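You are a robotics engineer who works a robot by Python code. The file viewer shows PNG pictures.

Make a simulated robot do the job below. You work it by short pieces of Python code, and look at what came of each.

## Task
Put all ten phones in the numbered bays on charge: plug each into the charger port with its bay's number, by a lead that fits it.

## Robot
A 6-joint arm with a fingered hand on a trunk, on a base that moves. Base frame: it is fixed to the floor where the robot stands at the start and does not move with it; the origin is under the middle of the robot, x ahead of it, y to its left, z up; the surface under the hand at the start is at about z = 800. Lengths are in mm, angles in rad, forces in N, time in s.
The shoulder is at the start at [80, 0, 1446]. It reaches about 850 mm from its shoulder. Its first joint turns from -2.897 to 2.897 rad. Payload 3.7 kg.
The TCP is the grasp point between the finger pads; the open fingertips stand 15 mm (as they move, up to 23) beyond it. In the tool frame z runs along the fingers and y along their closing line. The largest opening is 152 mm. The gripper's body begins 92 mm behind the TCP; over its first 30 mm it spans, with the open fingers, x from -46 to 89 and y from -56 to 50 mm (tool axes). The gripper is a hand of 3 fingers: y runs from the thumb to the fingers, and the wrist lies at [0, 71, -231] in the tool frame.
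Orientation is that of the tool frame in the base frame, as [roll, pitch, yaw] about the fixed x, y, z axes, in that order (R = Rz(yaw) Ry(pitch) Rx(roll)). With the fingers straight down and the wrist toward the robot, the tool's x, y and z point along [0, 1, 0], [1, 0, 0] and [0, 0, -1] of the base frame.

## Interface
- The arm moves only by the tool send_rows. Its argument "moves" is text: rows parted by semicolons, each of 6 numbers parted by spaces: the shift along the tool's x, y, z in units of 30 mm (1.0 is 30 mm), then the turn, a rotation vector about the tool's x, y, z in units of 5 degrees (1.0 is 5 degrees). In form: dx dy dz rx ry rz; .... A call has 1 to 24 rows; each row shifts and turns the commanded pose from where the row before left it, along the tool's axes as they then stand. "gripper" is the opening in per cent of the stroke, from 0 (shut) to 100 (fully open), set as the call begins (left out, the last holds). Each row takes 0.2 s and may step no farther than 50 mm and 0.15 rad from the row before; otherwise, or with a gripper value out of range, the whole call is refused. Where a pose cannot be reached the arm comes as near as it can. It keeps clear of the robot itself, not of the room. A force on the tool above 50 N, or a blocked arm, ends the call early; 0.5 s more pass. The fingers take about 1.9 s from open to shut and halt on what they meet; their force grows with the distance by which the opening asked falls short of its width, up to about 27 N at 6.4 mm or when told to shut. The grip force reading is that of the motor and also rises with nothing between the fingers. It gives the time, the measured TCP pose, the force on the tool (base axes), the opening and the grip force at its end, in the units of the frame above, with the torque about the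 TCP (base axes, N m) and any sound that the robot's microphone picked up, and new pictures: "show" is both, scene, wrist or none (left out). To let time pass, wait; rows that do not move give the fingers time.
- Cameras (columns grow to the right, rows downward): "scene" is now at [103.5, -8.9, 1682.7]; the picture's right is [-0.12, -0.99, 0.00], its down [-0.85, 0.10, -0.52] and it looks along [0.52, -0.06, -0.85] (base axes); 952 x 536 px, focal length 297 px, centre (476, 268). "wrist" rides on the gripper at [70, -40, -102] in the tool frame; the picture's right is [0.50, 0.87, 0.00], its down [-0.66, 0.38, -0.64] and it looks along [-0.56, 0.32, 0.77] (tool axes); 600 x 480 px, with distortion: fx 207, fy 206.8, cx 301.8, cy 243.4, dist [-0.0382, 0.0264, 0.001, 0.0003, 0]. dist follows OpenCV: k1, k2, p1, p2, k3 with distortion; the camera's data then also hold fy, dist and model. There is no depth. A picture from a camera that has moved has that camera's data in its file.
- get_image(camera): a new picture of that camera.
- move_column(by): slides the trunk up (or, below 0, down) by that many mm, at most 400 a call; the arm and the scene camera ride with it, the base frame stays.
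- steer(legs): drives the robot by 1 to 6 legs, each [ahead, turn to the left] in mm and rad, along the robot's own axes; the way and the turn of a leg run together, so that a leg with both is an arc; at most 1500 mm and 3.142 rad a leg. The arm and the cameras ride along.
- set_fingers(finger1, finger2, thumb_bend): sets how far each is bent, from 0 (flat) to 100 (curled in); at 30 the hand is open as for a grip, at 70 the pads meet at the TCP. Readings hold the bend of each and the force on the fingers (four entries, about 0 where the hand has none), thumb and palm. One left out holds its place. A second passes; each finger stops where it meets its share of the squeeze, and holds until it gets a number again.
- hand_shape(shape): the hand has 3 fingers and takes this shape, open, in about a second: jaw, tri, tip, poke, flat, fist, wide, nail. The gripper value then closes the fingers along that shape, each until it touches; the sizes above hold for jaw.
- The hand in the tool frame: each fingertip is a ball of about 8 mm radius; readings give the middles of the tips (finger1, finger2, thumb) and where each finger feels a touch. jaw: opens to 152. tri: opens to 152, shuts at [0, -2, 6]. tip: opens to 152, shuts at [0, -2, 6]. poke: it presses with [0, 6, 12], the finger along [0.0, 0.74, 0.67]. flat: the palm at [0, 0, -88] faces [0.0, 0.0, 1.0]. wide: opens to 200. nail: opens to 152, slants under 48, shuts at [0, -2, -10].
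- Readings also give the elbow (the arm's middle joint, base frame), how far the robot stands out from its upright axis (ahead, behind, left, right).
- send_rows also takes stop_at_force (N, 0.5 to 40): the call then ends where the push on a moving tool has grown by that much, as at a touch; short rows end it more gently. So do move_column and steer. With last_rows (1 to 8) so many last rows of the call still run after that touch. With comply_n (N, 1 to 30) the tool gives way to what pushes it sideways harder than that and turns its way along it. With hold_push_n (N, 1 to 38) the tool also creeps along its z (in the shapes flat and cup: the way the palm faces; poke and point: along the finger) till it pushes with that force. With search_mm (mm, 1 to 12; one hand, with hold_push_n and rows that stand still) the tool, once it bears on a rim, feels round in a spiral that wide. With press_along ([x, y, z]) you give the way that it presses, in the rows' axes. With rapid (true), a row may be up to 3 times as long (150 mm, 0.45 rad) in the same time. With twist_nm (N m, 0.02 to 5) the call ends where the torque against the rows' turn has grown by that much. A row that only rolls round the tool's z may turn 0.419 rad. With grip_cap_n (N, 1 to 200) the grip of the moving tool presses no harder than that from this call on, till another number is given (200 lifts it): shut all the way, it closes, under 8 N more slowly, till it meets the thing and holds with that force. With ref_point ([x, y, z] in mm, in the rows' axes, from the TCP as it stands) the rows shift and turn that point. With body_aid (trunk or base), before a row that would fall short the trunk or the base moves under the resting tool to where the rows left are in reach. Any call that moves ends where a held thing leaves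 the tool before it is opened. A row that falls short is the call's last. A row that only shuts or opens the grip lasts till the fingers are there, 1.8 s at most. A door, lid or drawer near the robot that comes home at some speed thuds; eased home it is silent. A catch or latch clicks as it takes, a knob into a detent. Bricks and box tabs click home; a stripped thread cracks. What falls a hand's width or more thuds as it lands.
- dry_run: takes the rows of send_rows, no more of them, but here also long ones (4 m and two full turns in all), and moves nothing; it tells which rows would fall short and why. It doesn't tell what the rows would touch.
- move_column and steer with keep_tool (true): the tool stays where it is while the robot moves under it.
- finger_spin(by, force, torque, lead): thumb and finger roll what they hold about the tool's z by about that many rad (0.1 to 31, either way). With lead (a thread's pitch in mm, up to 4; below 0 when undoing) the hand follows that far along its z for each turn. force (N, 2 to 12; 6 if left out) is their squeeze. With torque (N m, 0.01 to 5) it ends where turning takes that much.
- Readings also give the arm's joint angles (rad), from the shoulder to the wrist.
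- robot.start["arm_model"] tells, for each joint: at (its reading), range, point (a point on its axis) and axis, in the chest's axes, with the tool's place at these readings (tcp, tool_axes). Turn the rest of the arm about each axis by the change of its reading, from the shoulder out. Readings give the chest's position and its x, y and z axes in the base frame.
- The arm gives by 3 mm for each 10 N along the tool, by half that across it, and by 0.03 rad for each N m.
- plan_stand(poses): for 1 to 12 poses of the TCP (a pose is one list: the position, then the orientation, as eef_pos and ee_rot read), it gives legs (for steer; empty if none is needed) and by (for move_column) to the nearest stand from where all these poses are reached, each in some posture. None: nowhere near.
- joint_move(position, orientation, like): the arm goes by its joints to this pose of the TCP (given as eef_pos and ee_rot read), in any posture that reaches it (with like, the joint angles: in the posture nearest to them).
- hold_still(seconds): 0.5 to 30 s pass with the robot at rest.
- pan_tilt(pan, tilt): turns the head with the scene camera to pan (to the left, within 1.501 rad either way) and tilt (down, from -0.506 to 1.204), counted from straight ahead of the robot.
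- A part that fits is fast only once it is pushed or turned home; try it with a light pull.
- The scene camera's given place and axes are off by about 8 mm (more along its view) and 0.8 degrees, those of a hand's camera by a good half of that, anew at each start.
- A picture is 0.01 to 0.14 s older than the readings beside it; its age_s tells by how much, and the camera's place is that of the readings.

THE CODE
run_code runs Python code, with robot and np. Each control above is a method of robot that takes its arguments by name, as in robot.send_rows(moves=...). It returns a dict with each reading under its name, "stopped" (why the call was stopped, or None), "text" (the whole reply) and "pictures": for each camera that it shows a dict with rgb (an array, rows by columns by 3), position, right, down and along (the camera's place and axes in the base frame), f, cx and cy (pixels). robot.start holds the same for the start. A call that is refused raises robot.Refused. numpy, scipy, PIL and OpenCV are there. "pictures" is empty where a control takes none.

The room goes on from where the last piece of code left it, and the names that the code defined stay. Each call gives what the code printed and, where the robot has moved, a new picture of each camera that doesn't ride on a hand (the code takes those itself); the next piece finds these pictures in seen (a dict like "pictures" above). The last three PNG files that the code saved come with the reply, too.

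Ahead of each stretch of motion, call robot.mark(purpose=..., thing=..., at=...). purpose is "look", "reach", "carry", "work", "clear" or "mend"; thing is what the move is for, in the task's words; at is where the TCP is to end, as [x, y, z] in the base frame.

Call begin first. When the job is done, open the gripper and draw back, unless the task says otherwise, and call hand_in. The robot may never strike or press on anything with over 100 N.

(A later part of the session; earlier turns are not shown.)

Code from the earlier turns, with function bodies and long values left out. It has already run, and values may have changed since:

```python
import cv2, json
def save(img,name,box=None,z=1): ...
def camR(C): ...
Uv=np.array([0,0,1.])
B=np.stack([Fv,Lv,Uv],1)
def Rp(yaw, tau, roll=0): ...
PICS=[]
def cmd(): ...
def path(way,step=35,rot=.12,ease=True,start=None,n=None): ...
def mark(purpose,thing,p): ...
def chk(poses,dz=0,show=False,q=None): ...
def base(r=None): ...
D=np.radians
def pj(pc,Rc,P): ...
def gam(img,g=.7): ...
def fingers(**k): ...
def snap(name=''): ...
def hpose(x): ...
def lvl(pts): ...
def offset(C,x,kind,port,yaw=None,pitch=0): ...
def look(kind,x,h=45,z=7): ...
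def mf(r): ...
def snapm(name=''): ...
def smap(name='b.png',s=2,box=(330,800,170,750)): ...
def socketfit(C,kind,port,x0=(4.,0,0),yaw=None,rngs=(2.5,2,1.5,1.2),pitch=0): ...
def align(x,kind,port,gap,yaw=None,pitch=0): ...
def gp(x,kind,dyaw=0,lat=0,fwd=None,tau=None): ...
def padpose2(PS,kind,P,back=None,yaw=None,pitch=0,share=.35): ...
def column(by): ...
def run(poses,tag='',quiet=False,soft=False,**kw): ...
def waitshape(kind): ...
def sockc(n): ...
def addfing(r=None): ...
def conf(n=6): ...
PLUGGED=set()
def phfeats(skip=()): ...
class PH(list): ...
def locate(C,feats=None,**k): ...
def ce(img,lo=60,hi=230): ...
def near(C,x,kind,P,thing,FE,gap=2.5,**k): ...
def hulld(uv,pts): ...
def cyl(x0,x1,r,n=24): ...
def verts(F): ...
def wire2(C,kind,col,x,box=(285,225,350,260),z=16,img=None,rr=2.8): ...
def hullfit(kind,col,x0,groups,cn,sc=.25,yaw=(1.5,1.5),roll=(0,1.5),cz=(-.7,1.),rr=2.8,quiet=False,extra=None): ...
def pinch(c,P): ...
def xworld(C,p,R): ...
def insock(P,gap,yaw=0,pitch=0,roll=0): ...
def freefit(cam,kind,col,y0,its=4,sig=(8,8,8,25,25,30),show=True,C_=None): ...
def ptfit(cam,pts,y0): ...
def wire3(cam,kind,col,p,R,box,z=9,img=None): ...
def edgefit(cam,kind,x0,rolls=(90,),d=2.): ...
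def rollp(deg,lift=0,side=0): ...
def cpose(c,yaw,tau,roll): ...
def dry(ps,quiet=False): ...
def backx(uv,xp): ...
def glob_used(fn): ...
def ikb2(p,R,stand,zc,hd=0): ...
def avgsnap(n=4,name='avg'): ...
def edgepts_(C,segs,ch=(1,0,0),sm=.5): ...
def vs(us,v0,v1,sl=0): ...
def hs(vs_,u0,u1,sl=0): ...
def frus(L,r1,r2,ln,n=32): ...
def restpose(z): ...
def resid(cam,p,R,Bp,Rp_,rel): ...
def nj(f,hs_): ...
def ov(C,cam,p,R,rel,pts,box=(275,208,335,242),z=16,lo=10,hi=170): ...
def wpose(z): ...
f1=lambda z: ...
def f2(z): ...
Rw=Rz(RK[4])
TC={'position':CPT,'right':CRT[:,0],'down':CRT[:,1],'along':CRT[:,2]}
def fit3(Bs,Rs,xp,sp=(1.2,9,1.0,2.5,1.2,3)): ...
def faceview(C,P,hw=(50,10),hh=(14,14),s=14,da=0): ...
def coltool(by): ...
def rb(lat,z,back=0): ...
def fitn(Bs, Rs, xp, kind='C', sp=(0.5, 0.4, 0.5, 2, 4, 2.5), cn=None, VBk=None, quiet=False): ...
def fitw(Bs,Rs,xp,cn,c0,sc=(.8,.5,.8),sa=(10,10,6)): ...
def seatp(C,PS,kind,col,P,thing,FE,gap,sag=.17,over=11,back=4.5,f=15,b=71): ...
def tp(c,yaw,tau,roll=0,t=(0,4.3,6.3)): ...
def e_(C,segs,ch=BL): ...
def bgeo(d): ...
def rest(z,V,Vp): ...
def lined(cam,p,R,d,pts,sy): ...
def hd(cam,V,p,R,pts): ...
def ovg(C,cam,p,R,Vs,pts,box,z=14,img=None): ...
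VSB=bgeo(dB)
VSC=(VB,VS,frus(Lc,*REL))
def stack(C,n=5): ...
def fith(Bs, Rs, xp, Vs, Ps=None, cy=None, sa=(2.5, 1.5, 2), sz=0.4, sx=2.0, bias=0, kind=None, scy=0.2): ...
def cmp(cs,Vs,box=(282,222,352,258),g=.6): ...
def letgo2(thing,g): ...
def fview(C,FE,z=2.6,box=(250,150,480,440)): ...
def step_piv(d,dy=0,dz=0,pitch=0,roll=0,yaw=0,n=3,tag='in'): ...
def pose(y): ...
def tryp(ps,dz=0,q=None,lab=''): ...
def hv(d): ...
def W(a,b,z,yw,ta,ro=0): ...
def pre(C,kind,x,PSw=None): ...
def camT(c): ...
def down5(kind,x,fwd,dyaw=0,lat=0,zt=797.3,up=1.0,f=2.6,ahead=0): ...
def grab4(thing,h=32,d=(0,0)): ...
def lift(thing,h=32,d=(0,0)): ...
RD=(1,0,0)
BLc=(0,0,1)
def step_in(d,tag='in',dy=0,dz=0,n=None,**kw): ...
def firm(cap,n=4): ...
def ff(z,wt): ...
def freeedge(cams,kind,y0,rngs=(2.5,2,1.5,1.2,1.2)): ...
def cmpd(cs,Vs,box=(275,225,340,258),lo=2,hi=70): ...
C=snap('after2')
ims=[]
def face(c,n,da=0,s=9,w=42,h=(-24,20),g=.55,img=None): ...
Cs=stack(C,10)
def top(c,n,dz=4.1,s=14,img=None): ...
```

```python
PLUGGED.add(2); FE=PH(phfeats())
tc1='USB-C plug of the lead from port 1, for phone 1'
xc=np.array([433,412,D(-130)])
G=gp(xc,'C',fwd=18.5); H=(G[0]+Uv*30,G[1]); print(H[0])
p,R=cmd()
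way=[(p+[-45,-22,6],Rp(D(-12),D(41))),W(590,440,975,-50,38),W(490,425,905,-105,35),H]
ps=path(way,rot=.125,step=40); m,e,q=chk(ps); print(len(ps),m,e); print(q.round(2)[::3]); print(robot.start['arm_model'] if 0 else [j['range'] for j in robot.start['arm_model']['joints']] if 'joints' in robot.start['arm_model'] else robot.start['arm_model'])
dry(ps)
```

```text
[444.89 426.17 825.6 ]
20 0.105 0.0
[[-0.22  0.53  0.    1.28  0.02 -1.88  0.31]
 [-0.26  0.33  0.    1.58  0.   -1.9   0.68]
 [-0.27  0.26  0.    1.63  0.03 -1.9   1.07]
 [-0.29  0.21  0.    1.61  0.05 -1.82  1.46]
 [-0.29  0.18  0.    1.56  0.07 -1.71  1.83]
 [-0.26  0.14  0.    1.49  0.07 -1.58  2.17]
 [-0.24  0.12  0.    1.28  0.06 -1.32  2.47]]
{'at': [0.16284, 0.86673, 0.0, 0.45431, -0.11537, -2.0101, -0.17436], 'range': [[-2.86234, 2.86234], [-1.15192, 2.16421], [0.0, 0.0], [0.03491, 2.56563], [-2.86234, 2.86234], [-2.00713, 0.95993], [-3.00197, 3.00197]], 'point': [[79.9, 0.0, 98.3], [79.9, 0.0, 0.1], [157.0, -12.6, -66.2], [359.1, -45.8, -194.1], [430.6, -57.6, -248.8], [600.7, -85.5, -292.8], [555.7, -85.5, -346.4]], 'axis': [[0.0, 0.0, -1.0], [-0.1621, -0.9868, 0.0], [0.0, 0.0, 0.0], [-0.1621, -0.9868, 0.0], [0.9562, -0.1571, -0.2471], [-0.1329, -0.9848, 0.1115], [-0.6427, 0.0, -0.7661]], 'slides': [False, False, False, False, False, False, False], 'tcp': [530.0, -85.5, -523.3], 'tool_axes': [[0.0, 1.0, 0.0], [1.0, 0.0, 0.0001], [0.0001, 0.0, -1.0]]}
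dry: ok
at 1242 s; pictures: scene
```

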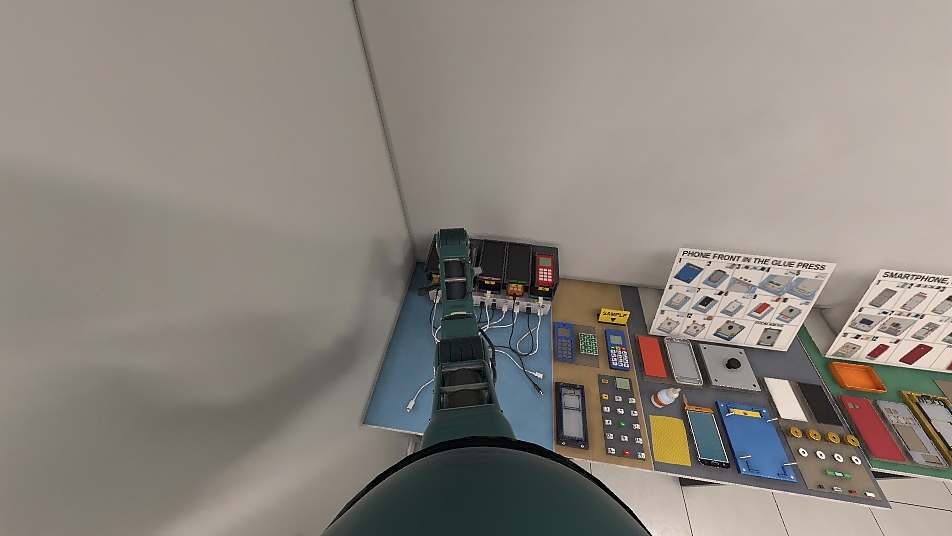

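```python
mark('reach',tc1,H[0]); r=run(ps,'hover')
waitshape('C'); fingers(thumb_bend=100)
kind='C'; col='w'
xc=look('C',xc); S=smap()
```

```text
hover t 1246.2 stop None p [447.24 424.79 824.6 ] err [ 2.35 -1.39 -1.  ] rerr [-0.5   0.04  0.11] F [-0.1  0.2  0. ] ff [0.0, 0.0, 0.1, 0.0, 0.1, 0.1] zc 1477.5
fingers None [70.0, 70.0, 98.0] [(19.2, -9.6), (20.3, -10.5), (-27.1, -37.9)] [0.0, 0.0, 0.0, 0.1, 0.1, 0.0]
plug [436.45 417.61] -133.3 shift [3.45 5.61] 0.76 116 117
at 1247 s; pictures: scene, a.png, b.png
```

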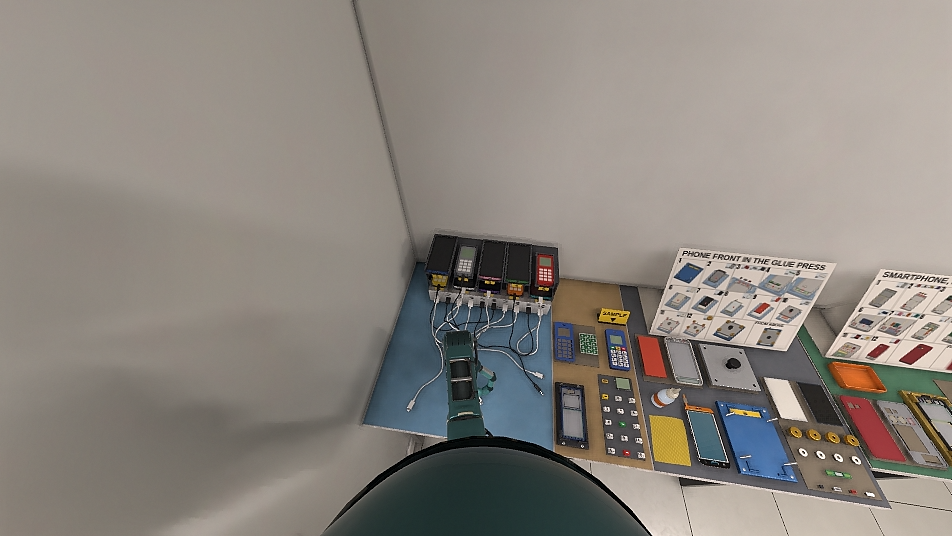

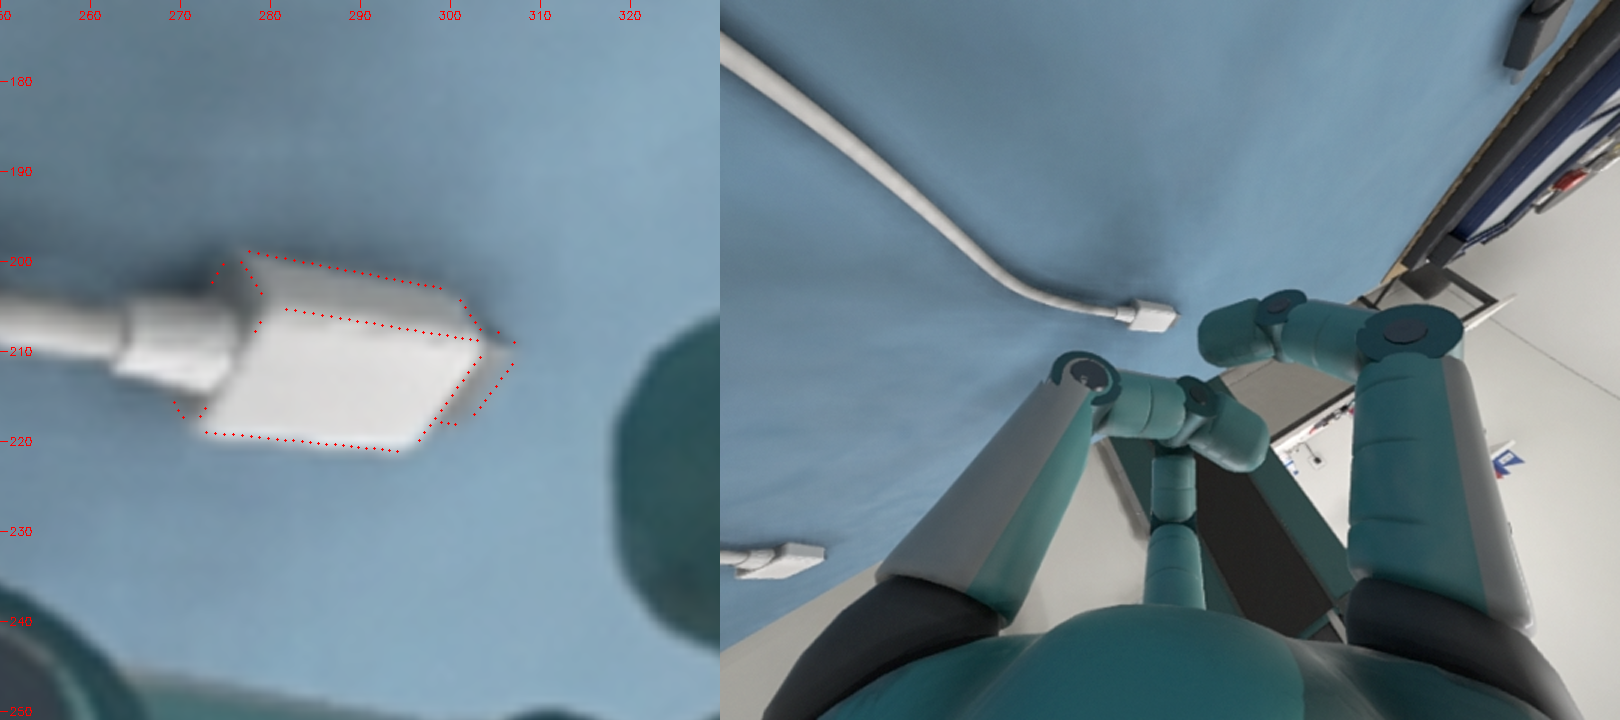

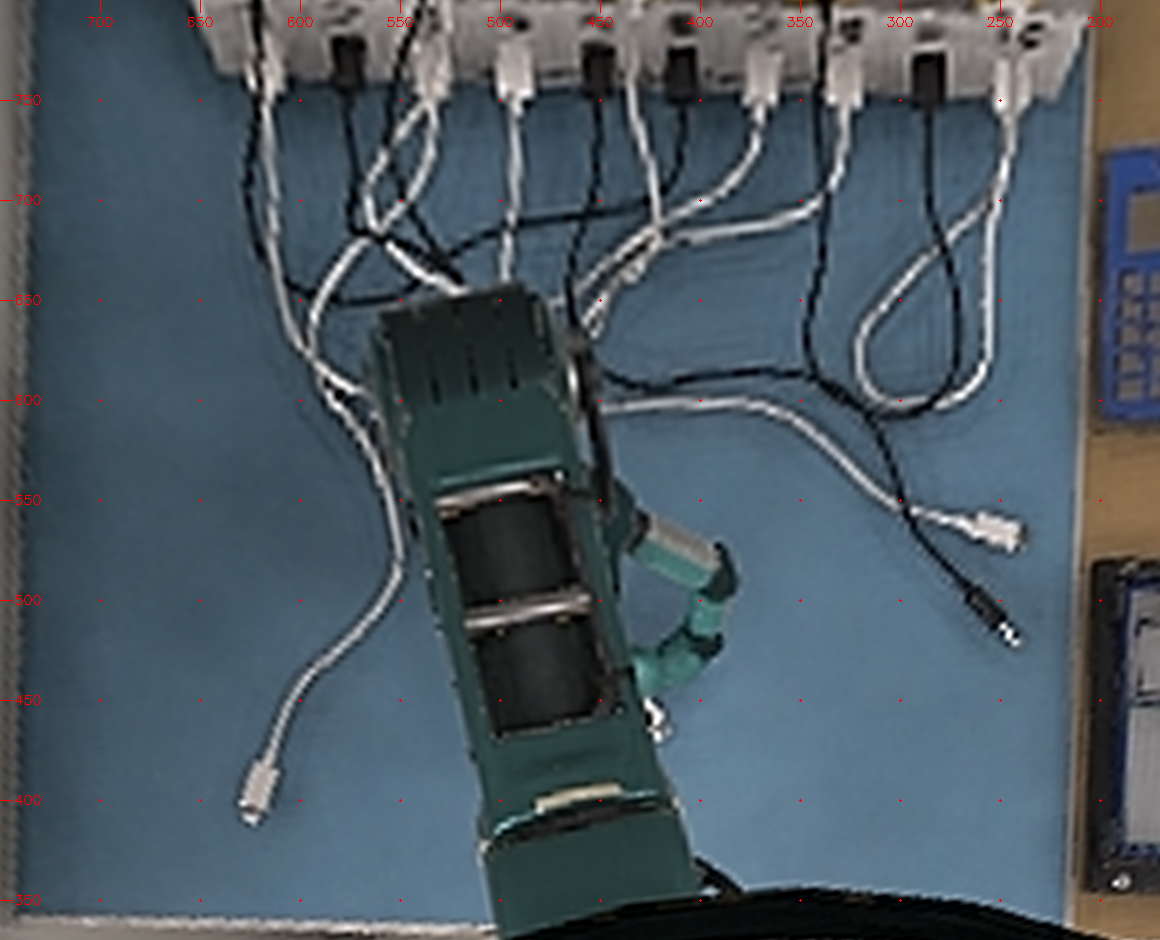

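```python
C=[c for c in PICS if c['name']=='hover'][-1]; yb,PSb=edgefit(C['cam'],'C',xc,rolls=(0,),d=1.)
xc=np.r_[(yb[:2]+xc[:2])/2,(yb[2]+xc[2])/2]
G=gp(xc,'C',fwd=18.5); mark('reach',tc1,G[0])
Cpre=down5('C',xc,18.5,zt=797.8,up=1.1)
xpre=pre(Cpre,'C',xc)
```

```text
[(np.float64(91.6), [437.0, 417.9, -134.0, 1.2, -3.3]), (np.float64(91.6), [437.0, 417.9, -134.0, 1.2, -3.3]), (np.float64(91.5), [437.0, 417.9, -133.9, 1.3, -3.2])]
{'a touch in row 5; it went on from row 8': ''}
touch t 1250.8 stop None p [452.33 429.57 798.  ] err [ 2.83 -1.57  4.3 ] rerr [-0.09  0.17  0.11] F [-0.07 -0.58  0.3 ] ff [0.1, 0.0, 0.0, 0.1, 0.1, 0.0] zc 1477.5
z 797.8 [0.1, 0.0] [] [array([ 3.6, 16.6, 13.2]), array([  3.2, -17.8,  14. ])]
xpre [20.76 -1.76  6.88 -0.05 -4.15  0.06]
at 1251 s; pictures: scene, b.png, a.png
```

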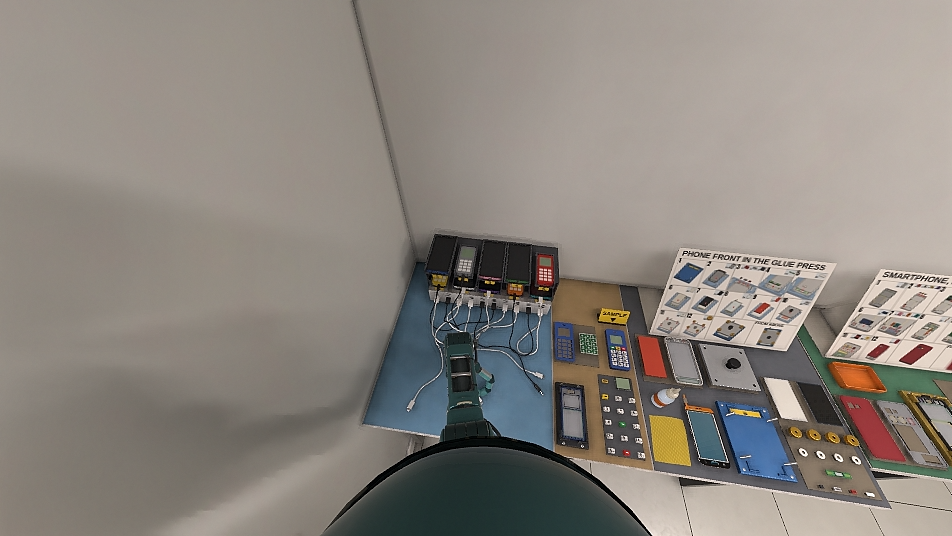

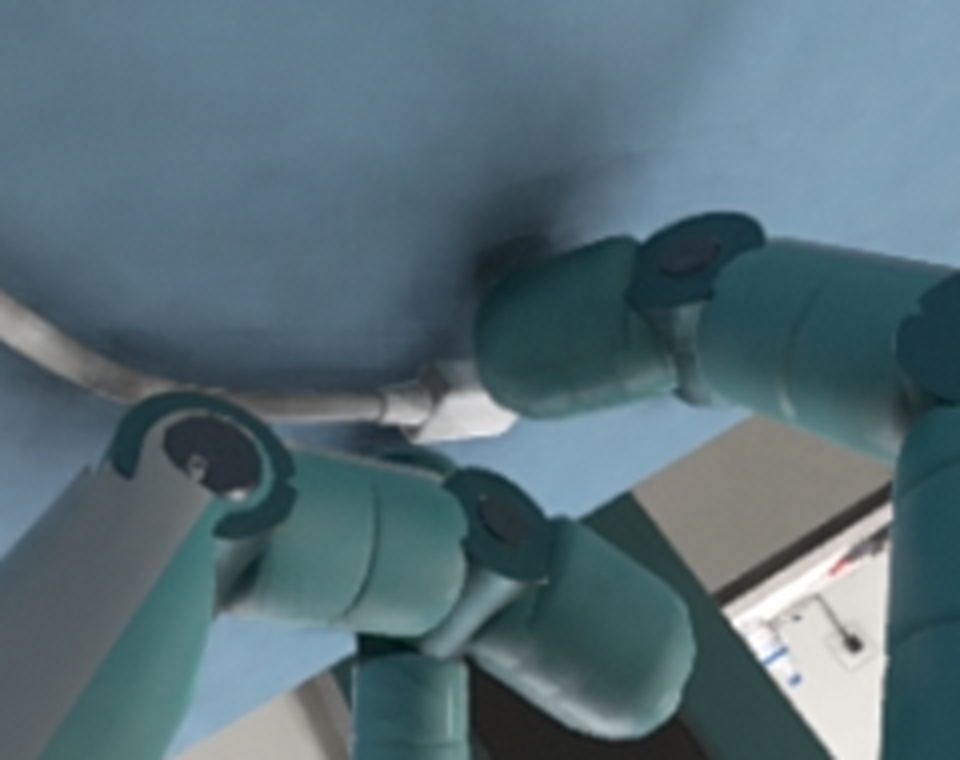

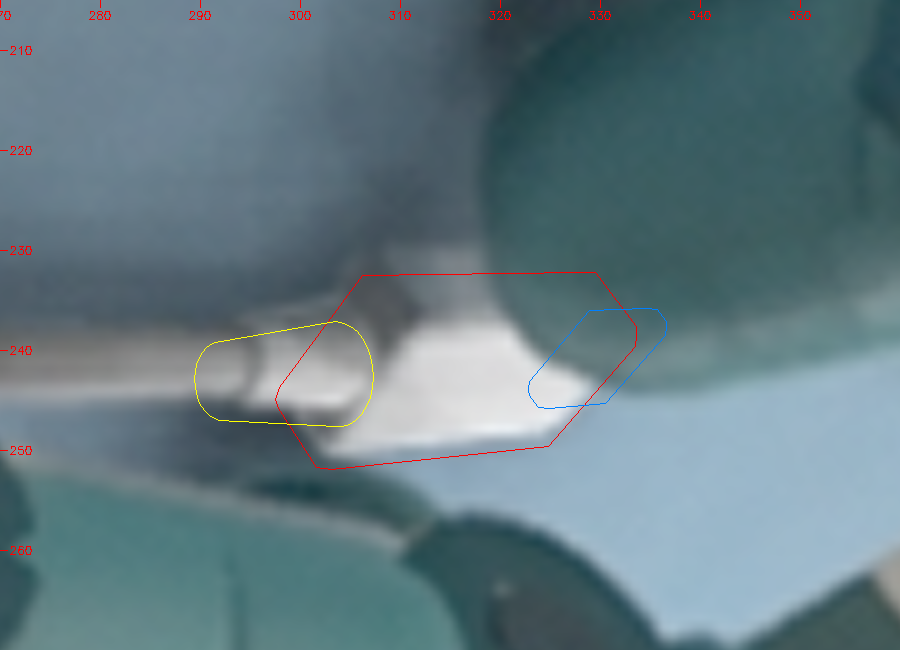

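```python
r=fingers(finger1=100,finger2=100)
print(lvl(r['fingertips'][:2]),lvl([q for q in r['touch'][:2] if q is not None]),mf(r))
C=snapm('closed'); Cc=stack(C,4)
xx=np.array([19.5,-.2,6.9,0,-4,0])
box=np.array([280,220,335,262])
save(ovg(Cc,TC,*hpose(xx),VSC,[],box,z=18),'a.png')
```

```text
fingers None [72.0, 72.0, 100.0] [(14.8, -10.6), (15.3, -10.6), (-28.4, -40.4)] [14.2, 13.2, 0.0, 0.0, 0.0, 0.0]
[array([ 1.5, 12.6, 13.1]), array([  0.8, -13.6,  12.7])] [array([5.5, 7.6, 6.1]), array([ 7. , -6.2,  6.1])] [-0.25 -0.36  1.96]
noise 1.374378072239916
at 1252 s; pictures: scene, a.png
```

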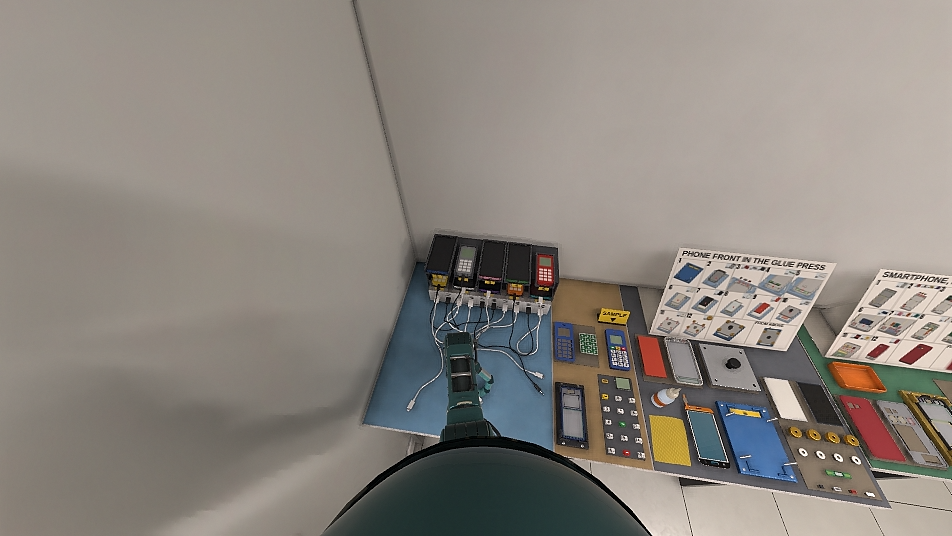

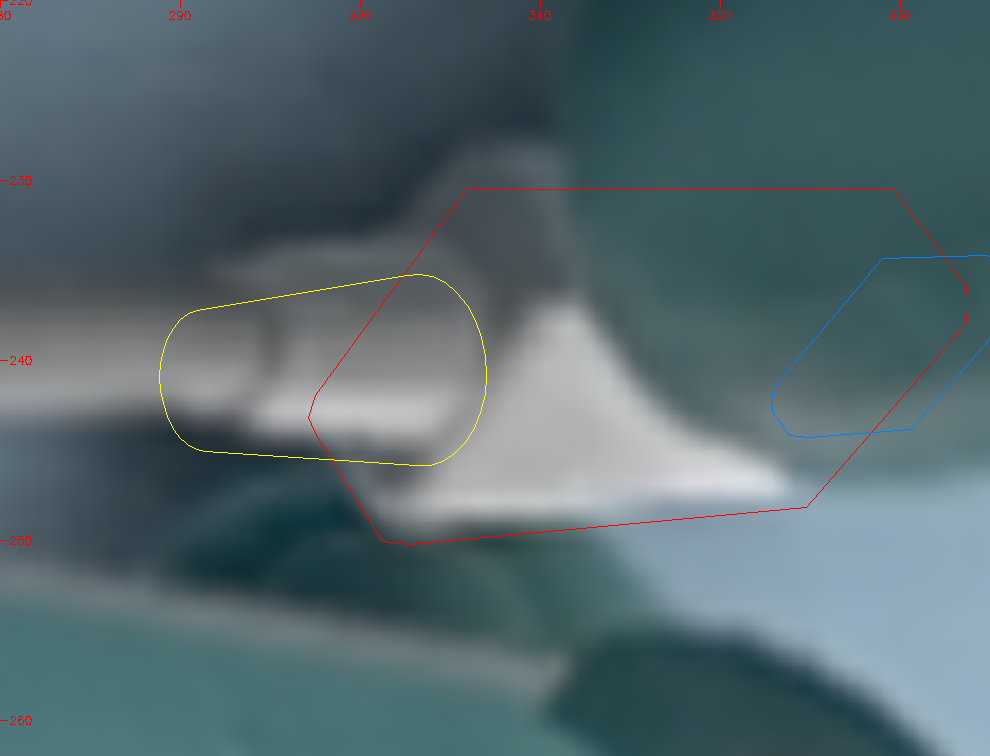

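```python
C=lift(tc1,d=(7,6)); Cs=stack(C,6); print(conf())
xx=np.array([19.3,.3,6.5,0,-3,0])
save(np.vstack([ovg(c,TC,*hpose(xx),VSC,[],np.array([280,222,335,256]),z=16) for c in (Cc,Cs)]),'a.png')
```

```text
lift t 1253.2 stop None p [457.21 436.54 831.  ] err [ 0.71 -0.6   5.3 ] rerr [-0.09  0.17  0.05] F [0.56 0.07 0.2 ] ff [12.3, 12.5, 0.0, 0.0, 0.1, 0.0] zc 1477.5
[array([ 1.5, 12.6, 13.1]), array([  0.8, -13.6,  12.7])] [array([6.7, 5.9, 6.5]), array([ 7. , -6.4,  6. ])]
noise 1.6985711195074045
(array([ 6.55, -0.14,  6.17]), np.float64(0.165))
at 1253 s; pictures: scene, a.png
```

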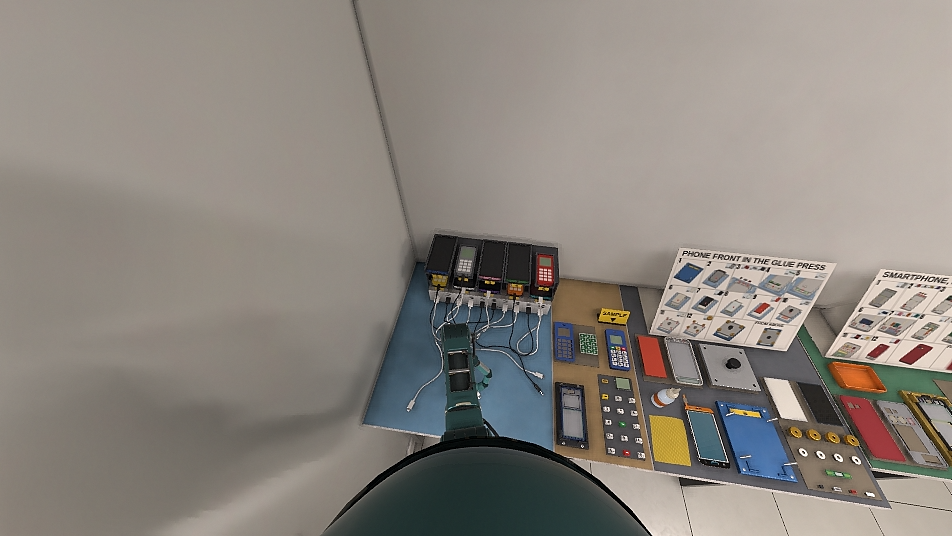

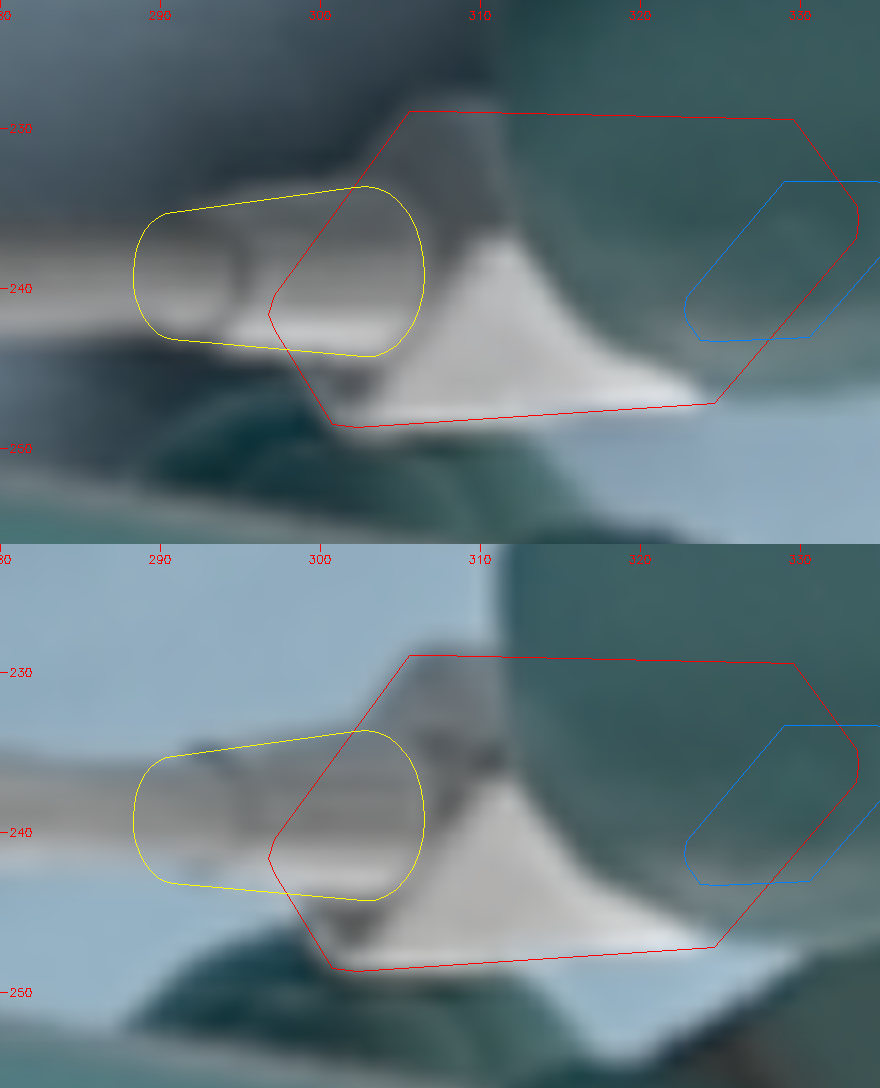

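```python
Bs=np.r_[e_(Cs,vs([307,308.5,310],232,225),BLc),e_(Cs,hs([230.5,232.3],307.5,300),BLc),e_(Cs,vs([303,306,309],252,246.5),RD),e_(Cs,vs([315,317.5,320,322],250.5,245.5),RD)]
Rs=np.r_[e_(Cs,vs([294,297,300],237,231),BLc),e_(Cs,vs([296,298],246.5,242.5),RD)]
x=fith(Bs,Rs,xx,VSC,sa=(2,2,2.5),bias=.15)
save(ovg(Cs,TC,*hpose(x),VSC,np.r_[Bs,Rs],box,z=18),'a.png')
P=sockc(1); T0=align(x,'C',P,14); T1=align(x,'C',P,-8)
Gp=padpose2(insock(P,3),'C',P)
st=base()[0]; print(st,T0[0],T1[0],Gp[0])
for z in (1420,1435,1450,1465,1477):
    m=lambda T: (lambda o:(round(float(o[0]),2),None if o[1] is None else (round(o[1][3],2),round(o[1][5],2))))(ikb2(T[0],T[1],st,z,hd=.02))
    print(z,m(T0),m(T1),m((T1[0]+[-15,0,29],T1[1])),m((Gp[0]+[14,0,3],Gp[1])),m((Gp[0]+[-14,0,36],Gp[1])))
```

```text
[20.25  0.2   5.87  1.07 -3.65  2.82  0.76] tip [26.53  0.32  5.47] [0.46 0.64 0.5 ] was [25.59  0.3   6.17] [ 0.1  0.2  0.  -0.  -0.2 -0.6 -0.4 -0.1  2.4 -0.3 -0.   0.1  0.   0.2  0.   1.9  0.8] [-0.5 -0.6  1.1  0.5 -0.3  1.1  4.1]
[ 92.98 393.87] [709.59 591.94 969.63] [731.59 591.72 969.63] [719.72 592.01 979.14]
1420 (0.12, (np.float64(1.05), np.float64(-1.89))) (0.21, (np.float64(0.88), np.float64(-1.8))) (0.05, (np.float64(1.09), np.float64(-1.96))) (0.16, (np.float64(0.84), np.float64(-1.85))) (-1.0, None)
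1435 (0.18, (np.float64(1.0), np.float64(-1.83))) (0.27, (np.float64(0.82), np.float64(-1.74))) (0.1, (np.float64(1.05), np.float64(-1.91))) (0.22, (np.float64(0.77), np.float64(-1.79))) (-1.0, None)
1450 (0.24, (np.float64(0.94), np.float64(-1.77))) (0.32, (np.float64(0.74), np.float64(-1.67))) (0.15, (np.float64(1.0), np.float64(-1.86))) (0.27, (np.float64(0.69), np.float64(-1.72))) (0.03, (np.float64(1.08), np.float64(-1.97)))
1465 (0.3, (np.float64(0.87), np.float64(-1.71))) (0.22, (np.float64(0.64), np.float64(-1.59))) (0.21, (np.float64(0.94), np.float64(-1.8))) (0.17, (np.float64(0.59), np.float64(-1.64))) (0.08, (np.float64(1.03), np.float64(-1.92)))
1477 (0.35, (np.float64(0.81), np.float64(-1.66))) (0.12, (np.float64(0.54), np.float64(-1.52))) (0.25, (np.float64(0.89), np.float64(-1.75))) (0.06, (np.float64(0.48), np.float64(-1.56))) (0.13, (np.float64(0.99), np.float64(-1.88)))
at 1253 s; pictures: a.png
```

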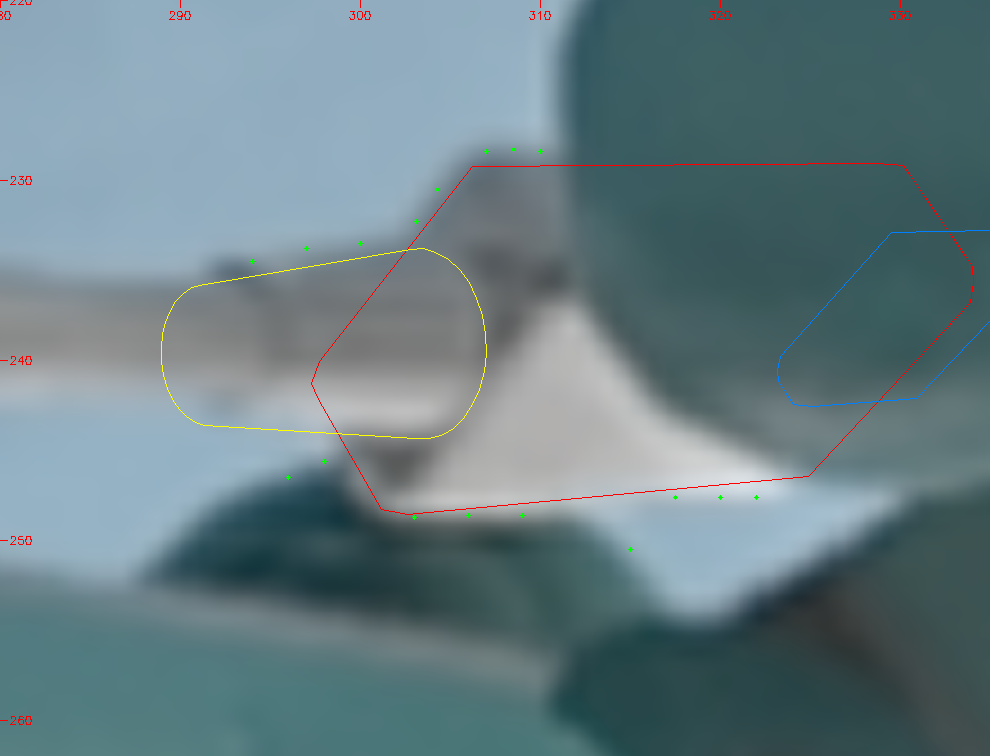

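```python
Bs2=np.delete(Bs,8,0); Rs2=np.r_[Rs[:3],e_(Cs,vs([295,296.5],245,242),RD)]
x=fith(Bs2,Rs2,xx,VSC,sa=(2,2,2.5),bias=.2)
save(ovg(Cs,TC,*hpose(x),VSC,np.r_[Bs2,Rs2],box,z=18),'a.png')
T=align(x,'C',P,14); Tu=(T[0]+Uv*14,T[1])
ps=path([W(478,480,872,-108,35),W(520,560,925,-58,37),W(600,592,972,-14,39),Tu],step=36,rot=.125)
print(len(ps),chk(ps)[:2]); dry(ps)
```

```text
[20.2   0.01  5.97  0.08 -3.2  -0.67  0.39] tip [26.49  0.02  5.62] [0.44 0.58 0.48] was [25.59  0.3   6.17] [ 0.   0.1  0.1 -0.  -0.1 -0.2 -0.   0.2 -0.2 -0.   0.1 -0.1  0.2  0.  -0.1  1.2] [-0.5 -0.6  1.1  0.  -0.1 -0.3  1.2]
22 (np.float64(0.169), np.float64(0.0))
dry: ok
at 1253 s; pictures: scene, a.png
```

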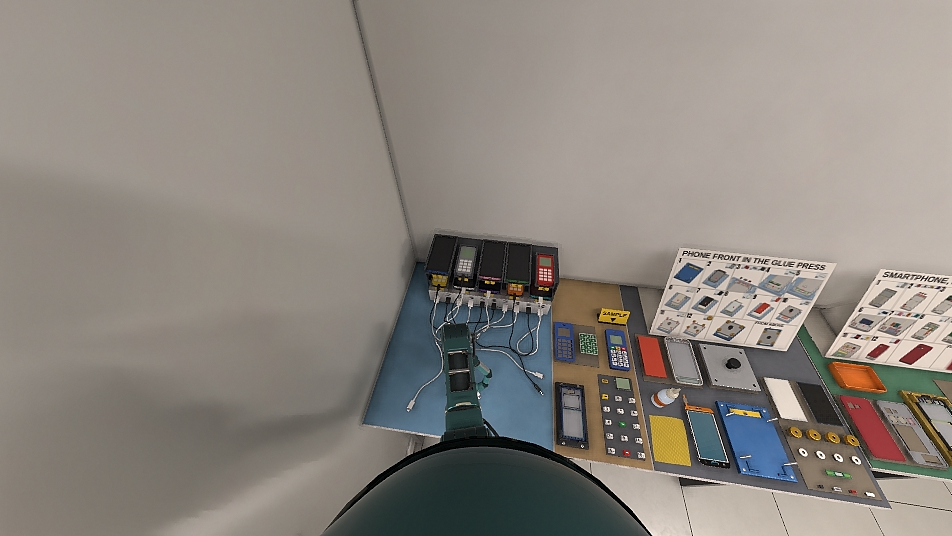

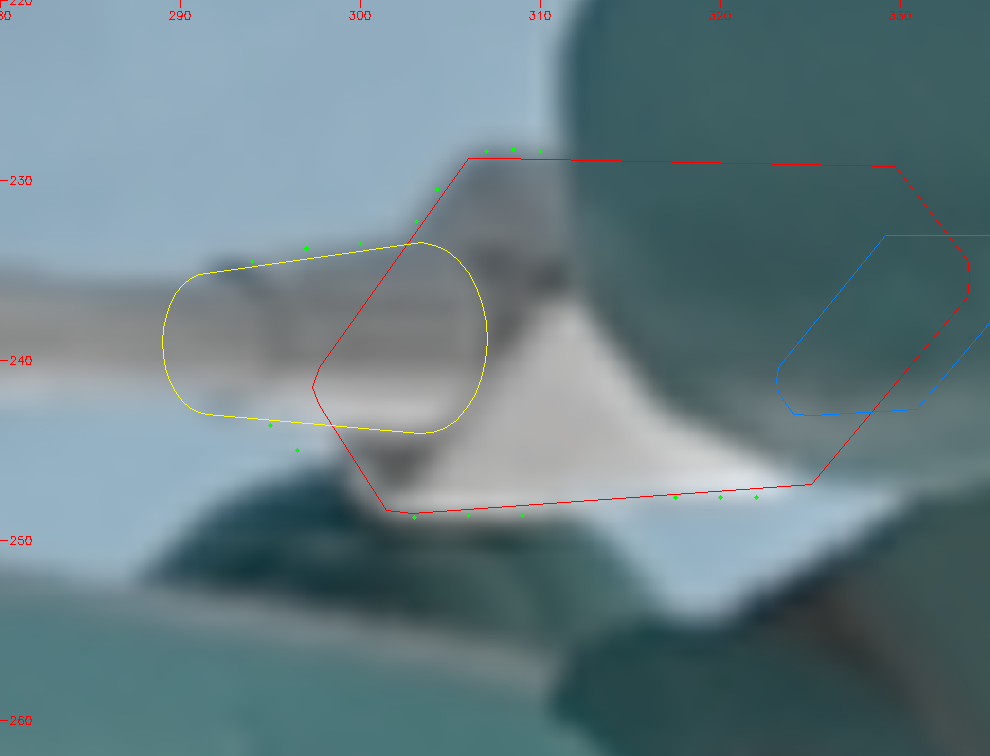

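```python
xl=x.copy(); Cl=Cs
ps=path([W(460,490,885,-108,35),W(500,562,938,-56,37),W(600,592,975,-14,39),Tu],step=36,rot=.125)
print(len(ps),chk(ps)[:2])
if dry(ps):
    mark('carry',tc1,T[0]); r=run(ps,'carry'); addfing(r)
    r=column(-14); print(r['chest position'])
    print(r['bend'],lvl(r['fingertips'][:2]),lvl(r['touch'][:2]))
    C=snap('front1'); locate(C,FE); offset(C,x,'C',P)
    Cs=stack(C,6)
    save(np.vstack([ovg(c,TC,*hpose(x),VSC,[],np.array([280,222,335,256]),z=16) for c in (Cl,Cs)]),'a.png'); save(gam(Cs['rgb'],.8),'b.png',z=2)
```

```text
22 (np.float64(0.158), np.float64(0.0))
dry: ok
carry t 1258.1 stop None p [712.35 593.48 987.8 ] err [2.77 1.27 4.11] rerr [ 0.12 -0.24 -0.05] F [ 1.04 -0.3  -0.1 ] ff [12.2, 12.2, 0.1, 0.0, 0.0, 0.1] zc 1477.5
column None -12.9 expected [709.59 592.21 970.79] meas [712.6 593.8 973.9]
[371.9, 167.6, 1464.6]
[72.0, 72.0, 100.0] [array([ 1.5, 12.6, 13.1]), array([  1.4, -13.1,  12.4])] [array([6.5, 6.3, 5.6]), array([ 6.6, -5.7,  6.4])]
locate2 [ 0.06 -0.32  0.36  0.   -0.03 -0.04] sd [0.23 0.14 0.21] med 0.31 [('L1', 5), ('L3', 11), ('S3', 14), ('S4', 12), ('L6', 22), ('L7', 14), ('D3', 15), ('D1', 34), ('D2', 12)]
tip-port (fwd,left,up) [-11.53   0.69   3.82] angle (roll,-pitch,yaw) [ 0.09 -0.26 -0.15]
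noise 5.9236180139296435
at 1259 s; pictures: scene, a.png, b.png
```

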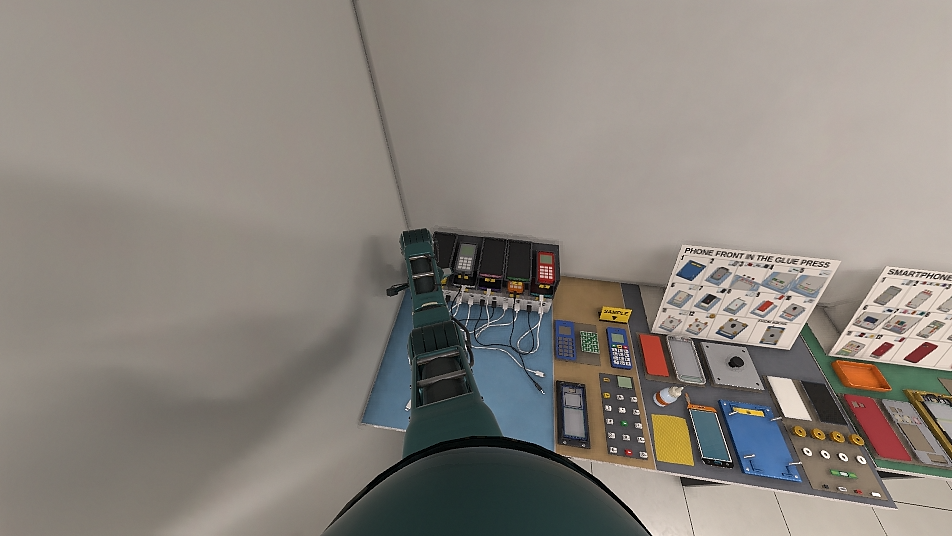

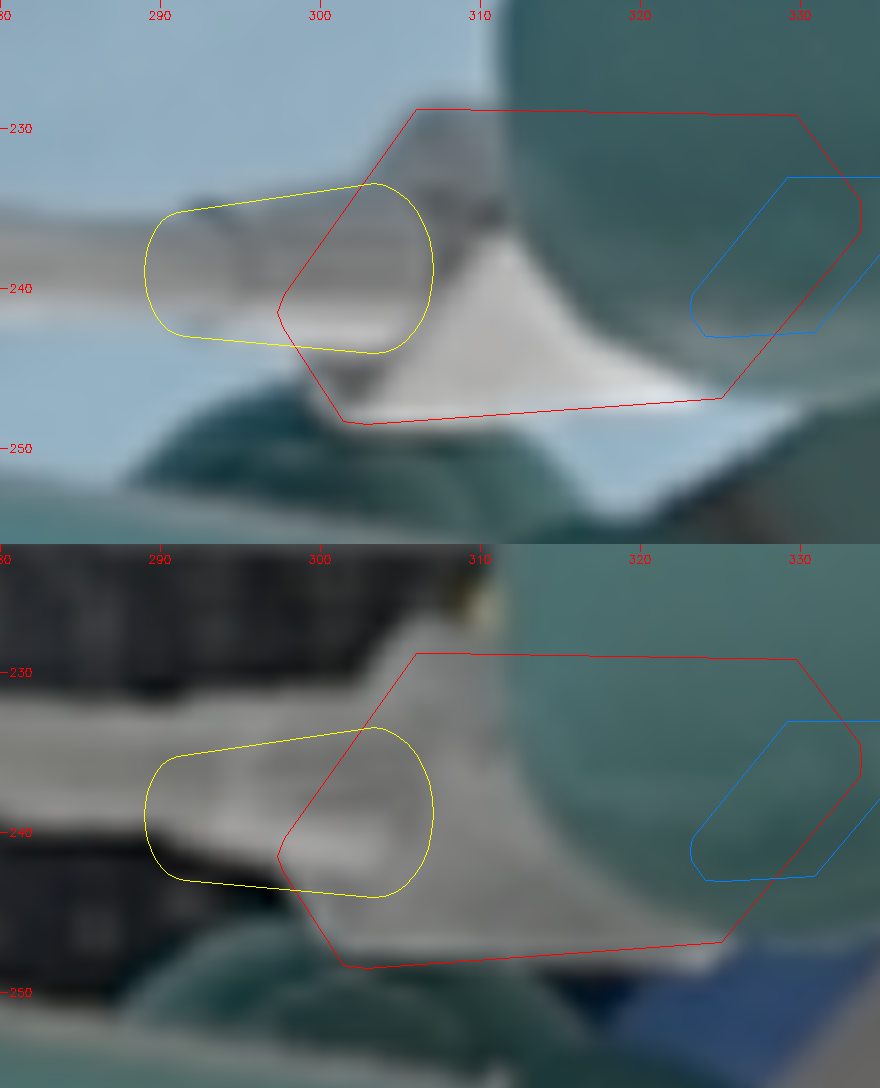

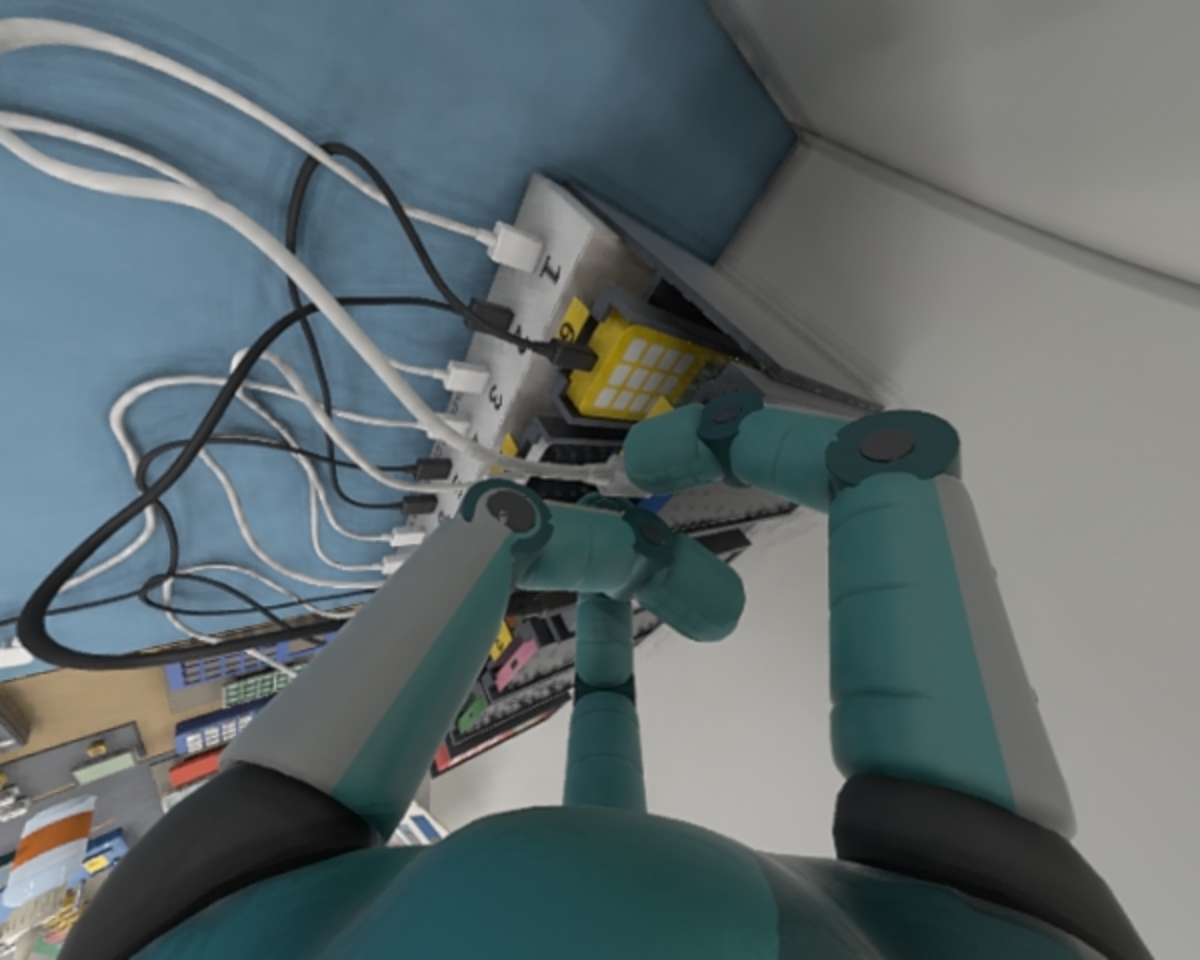

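```python
C=snap('front1'); locate(C,FE); Cs=stack(C,8)
Bs=np.r_[e_(Cs,vs([306.5,308],223,229),RD),e_(Cs,hs([228,229.5],300,307),RD),e_(Cs,vs([303,306,309,312,315,318,321,323.5],252,245),RD),e_(Cs,hs([245.5],297,303),RD)]
Rs=np.r_[e_(Cs,vs([293,296,299,301],228,234),RD),e_(Cs,vs([292,294,296],244,239),RD)]
x=fith(Bs,Rs,xl,VSC,sa=(1.2,8,2.5),bias=.3,sx=.8,sz=.3)
save(ovg(Cs,TC,*hpose(x),VSC,np.r_[Bs,Rs],box,z=18),'a.png'); offset(C,x,'C',P)
```

```text
locate2 [ 0.13 -0.34  0.32 -0.   -0.02 -0.04] sd [0.23 0.14 0.21] med 0.32 [('L1', 5), ('L3', 11), ('S3', 14), ('S4', 13), ('L6', 22), ('L7', 14), ('D3', 15), ('D1', 34), ('D2', 12)]
noise 1.1053428152158522
[20.26  0.08  7.21  0.01  3.39 -2.64  0.44] tip [26.54  0.08  7.59] [0.31 0.45 0.49] was [26.49  0.02  5.62] [ 0.   0.1  0.1 -0.   0.   0.1 -0.1 -0.1  0.  -0.   0.   0.1 -0.1 -0.1 -0.   0.1  0.1  0.   0.   0.1] [-0.1 -0.9  1.  -0.1  0.8 -0.8  0.9]
tip-port (fwd,left,up) [-11.52   0.71   5.74] angle (roll,-pitch,yaw) [-1.88 -6.82 -0.42]
at 1259 s; pictures: a.png
```

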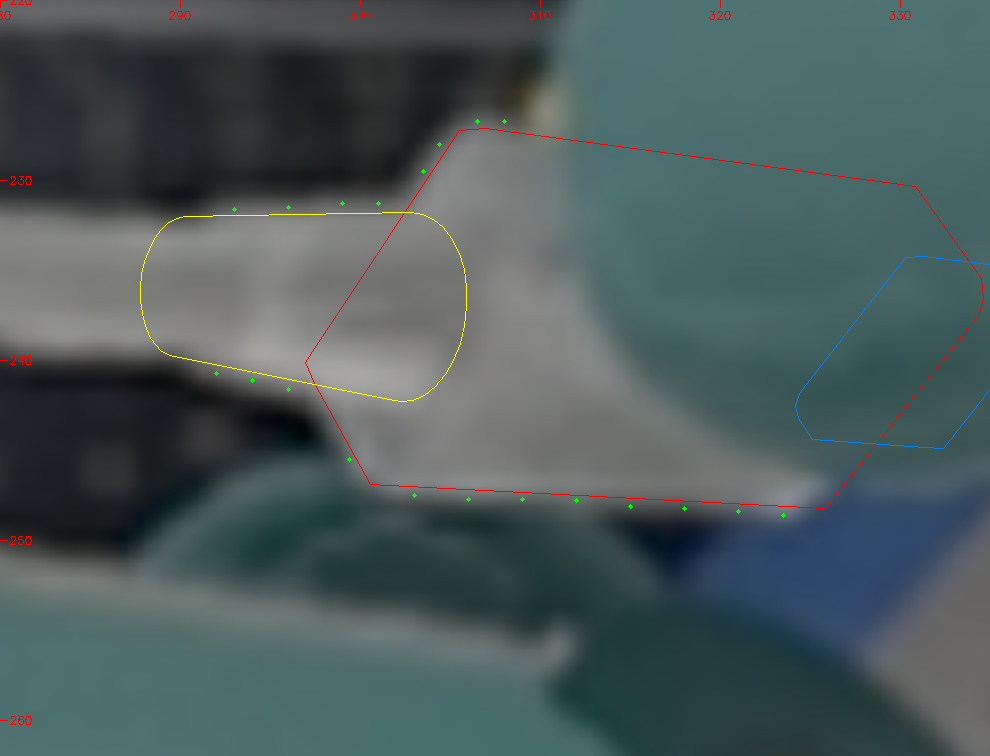

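```python
x[5]=-2.0
T2=align(x,'C',P,2.5); T3=align(x,'C',P,-8)
print(chk([T2,T3])[:2],chk([T2,(T2[0]+[-8,0,29],T2[1])])[:2])
C=near(C,x,'C',P,tc1,FE)
C1=stack(C,5); cmp((Cs,C1),VSC)
```

```text
(np.float64(-0.033), np.float64(0.0)) (np.float64(0.145), np.float64(0.0))
locate2 [-0.45  0.24  0.44 -0.1   0.05  0.04] sd [0.22 0.15 0.25] med 0.39 [('L2', 6), ('L3', 11), ('S3', 14), ('S4', 12), ('L6', 22), ('L7', 7), ('D3', 11), ('D1', 18), ('D2', 7)]
tip-port (fwd,left,up) [-3.27  0.55  0.78] angle (roll,-pitch,yaw) [-0.38  0.1   0.09]
noise 1.9522887516261593
at 1260 s; pictures: scene, a.png
```

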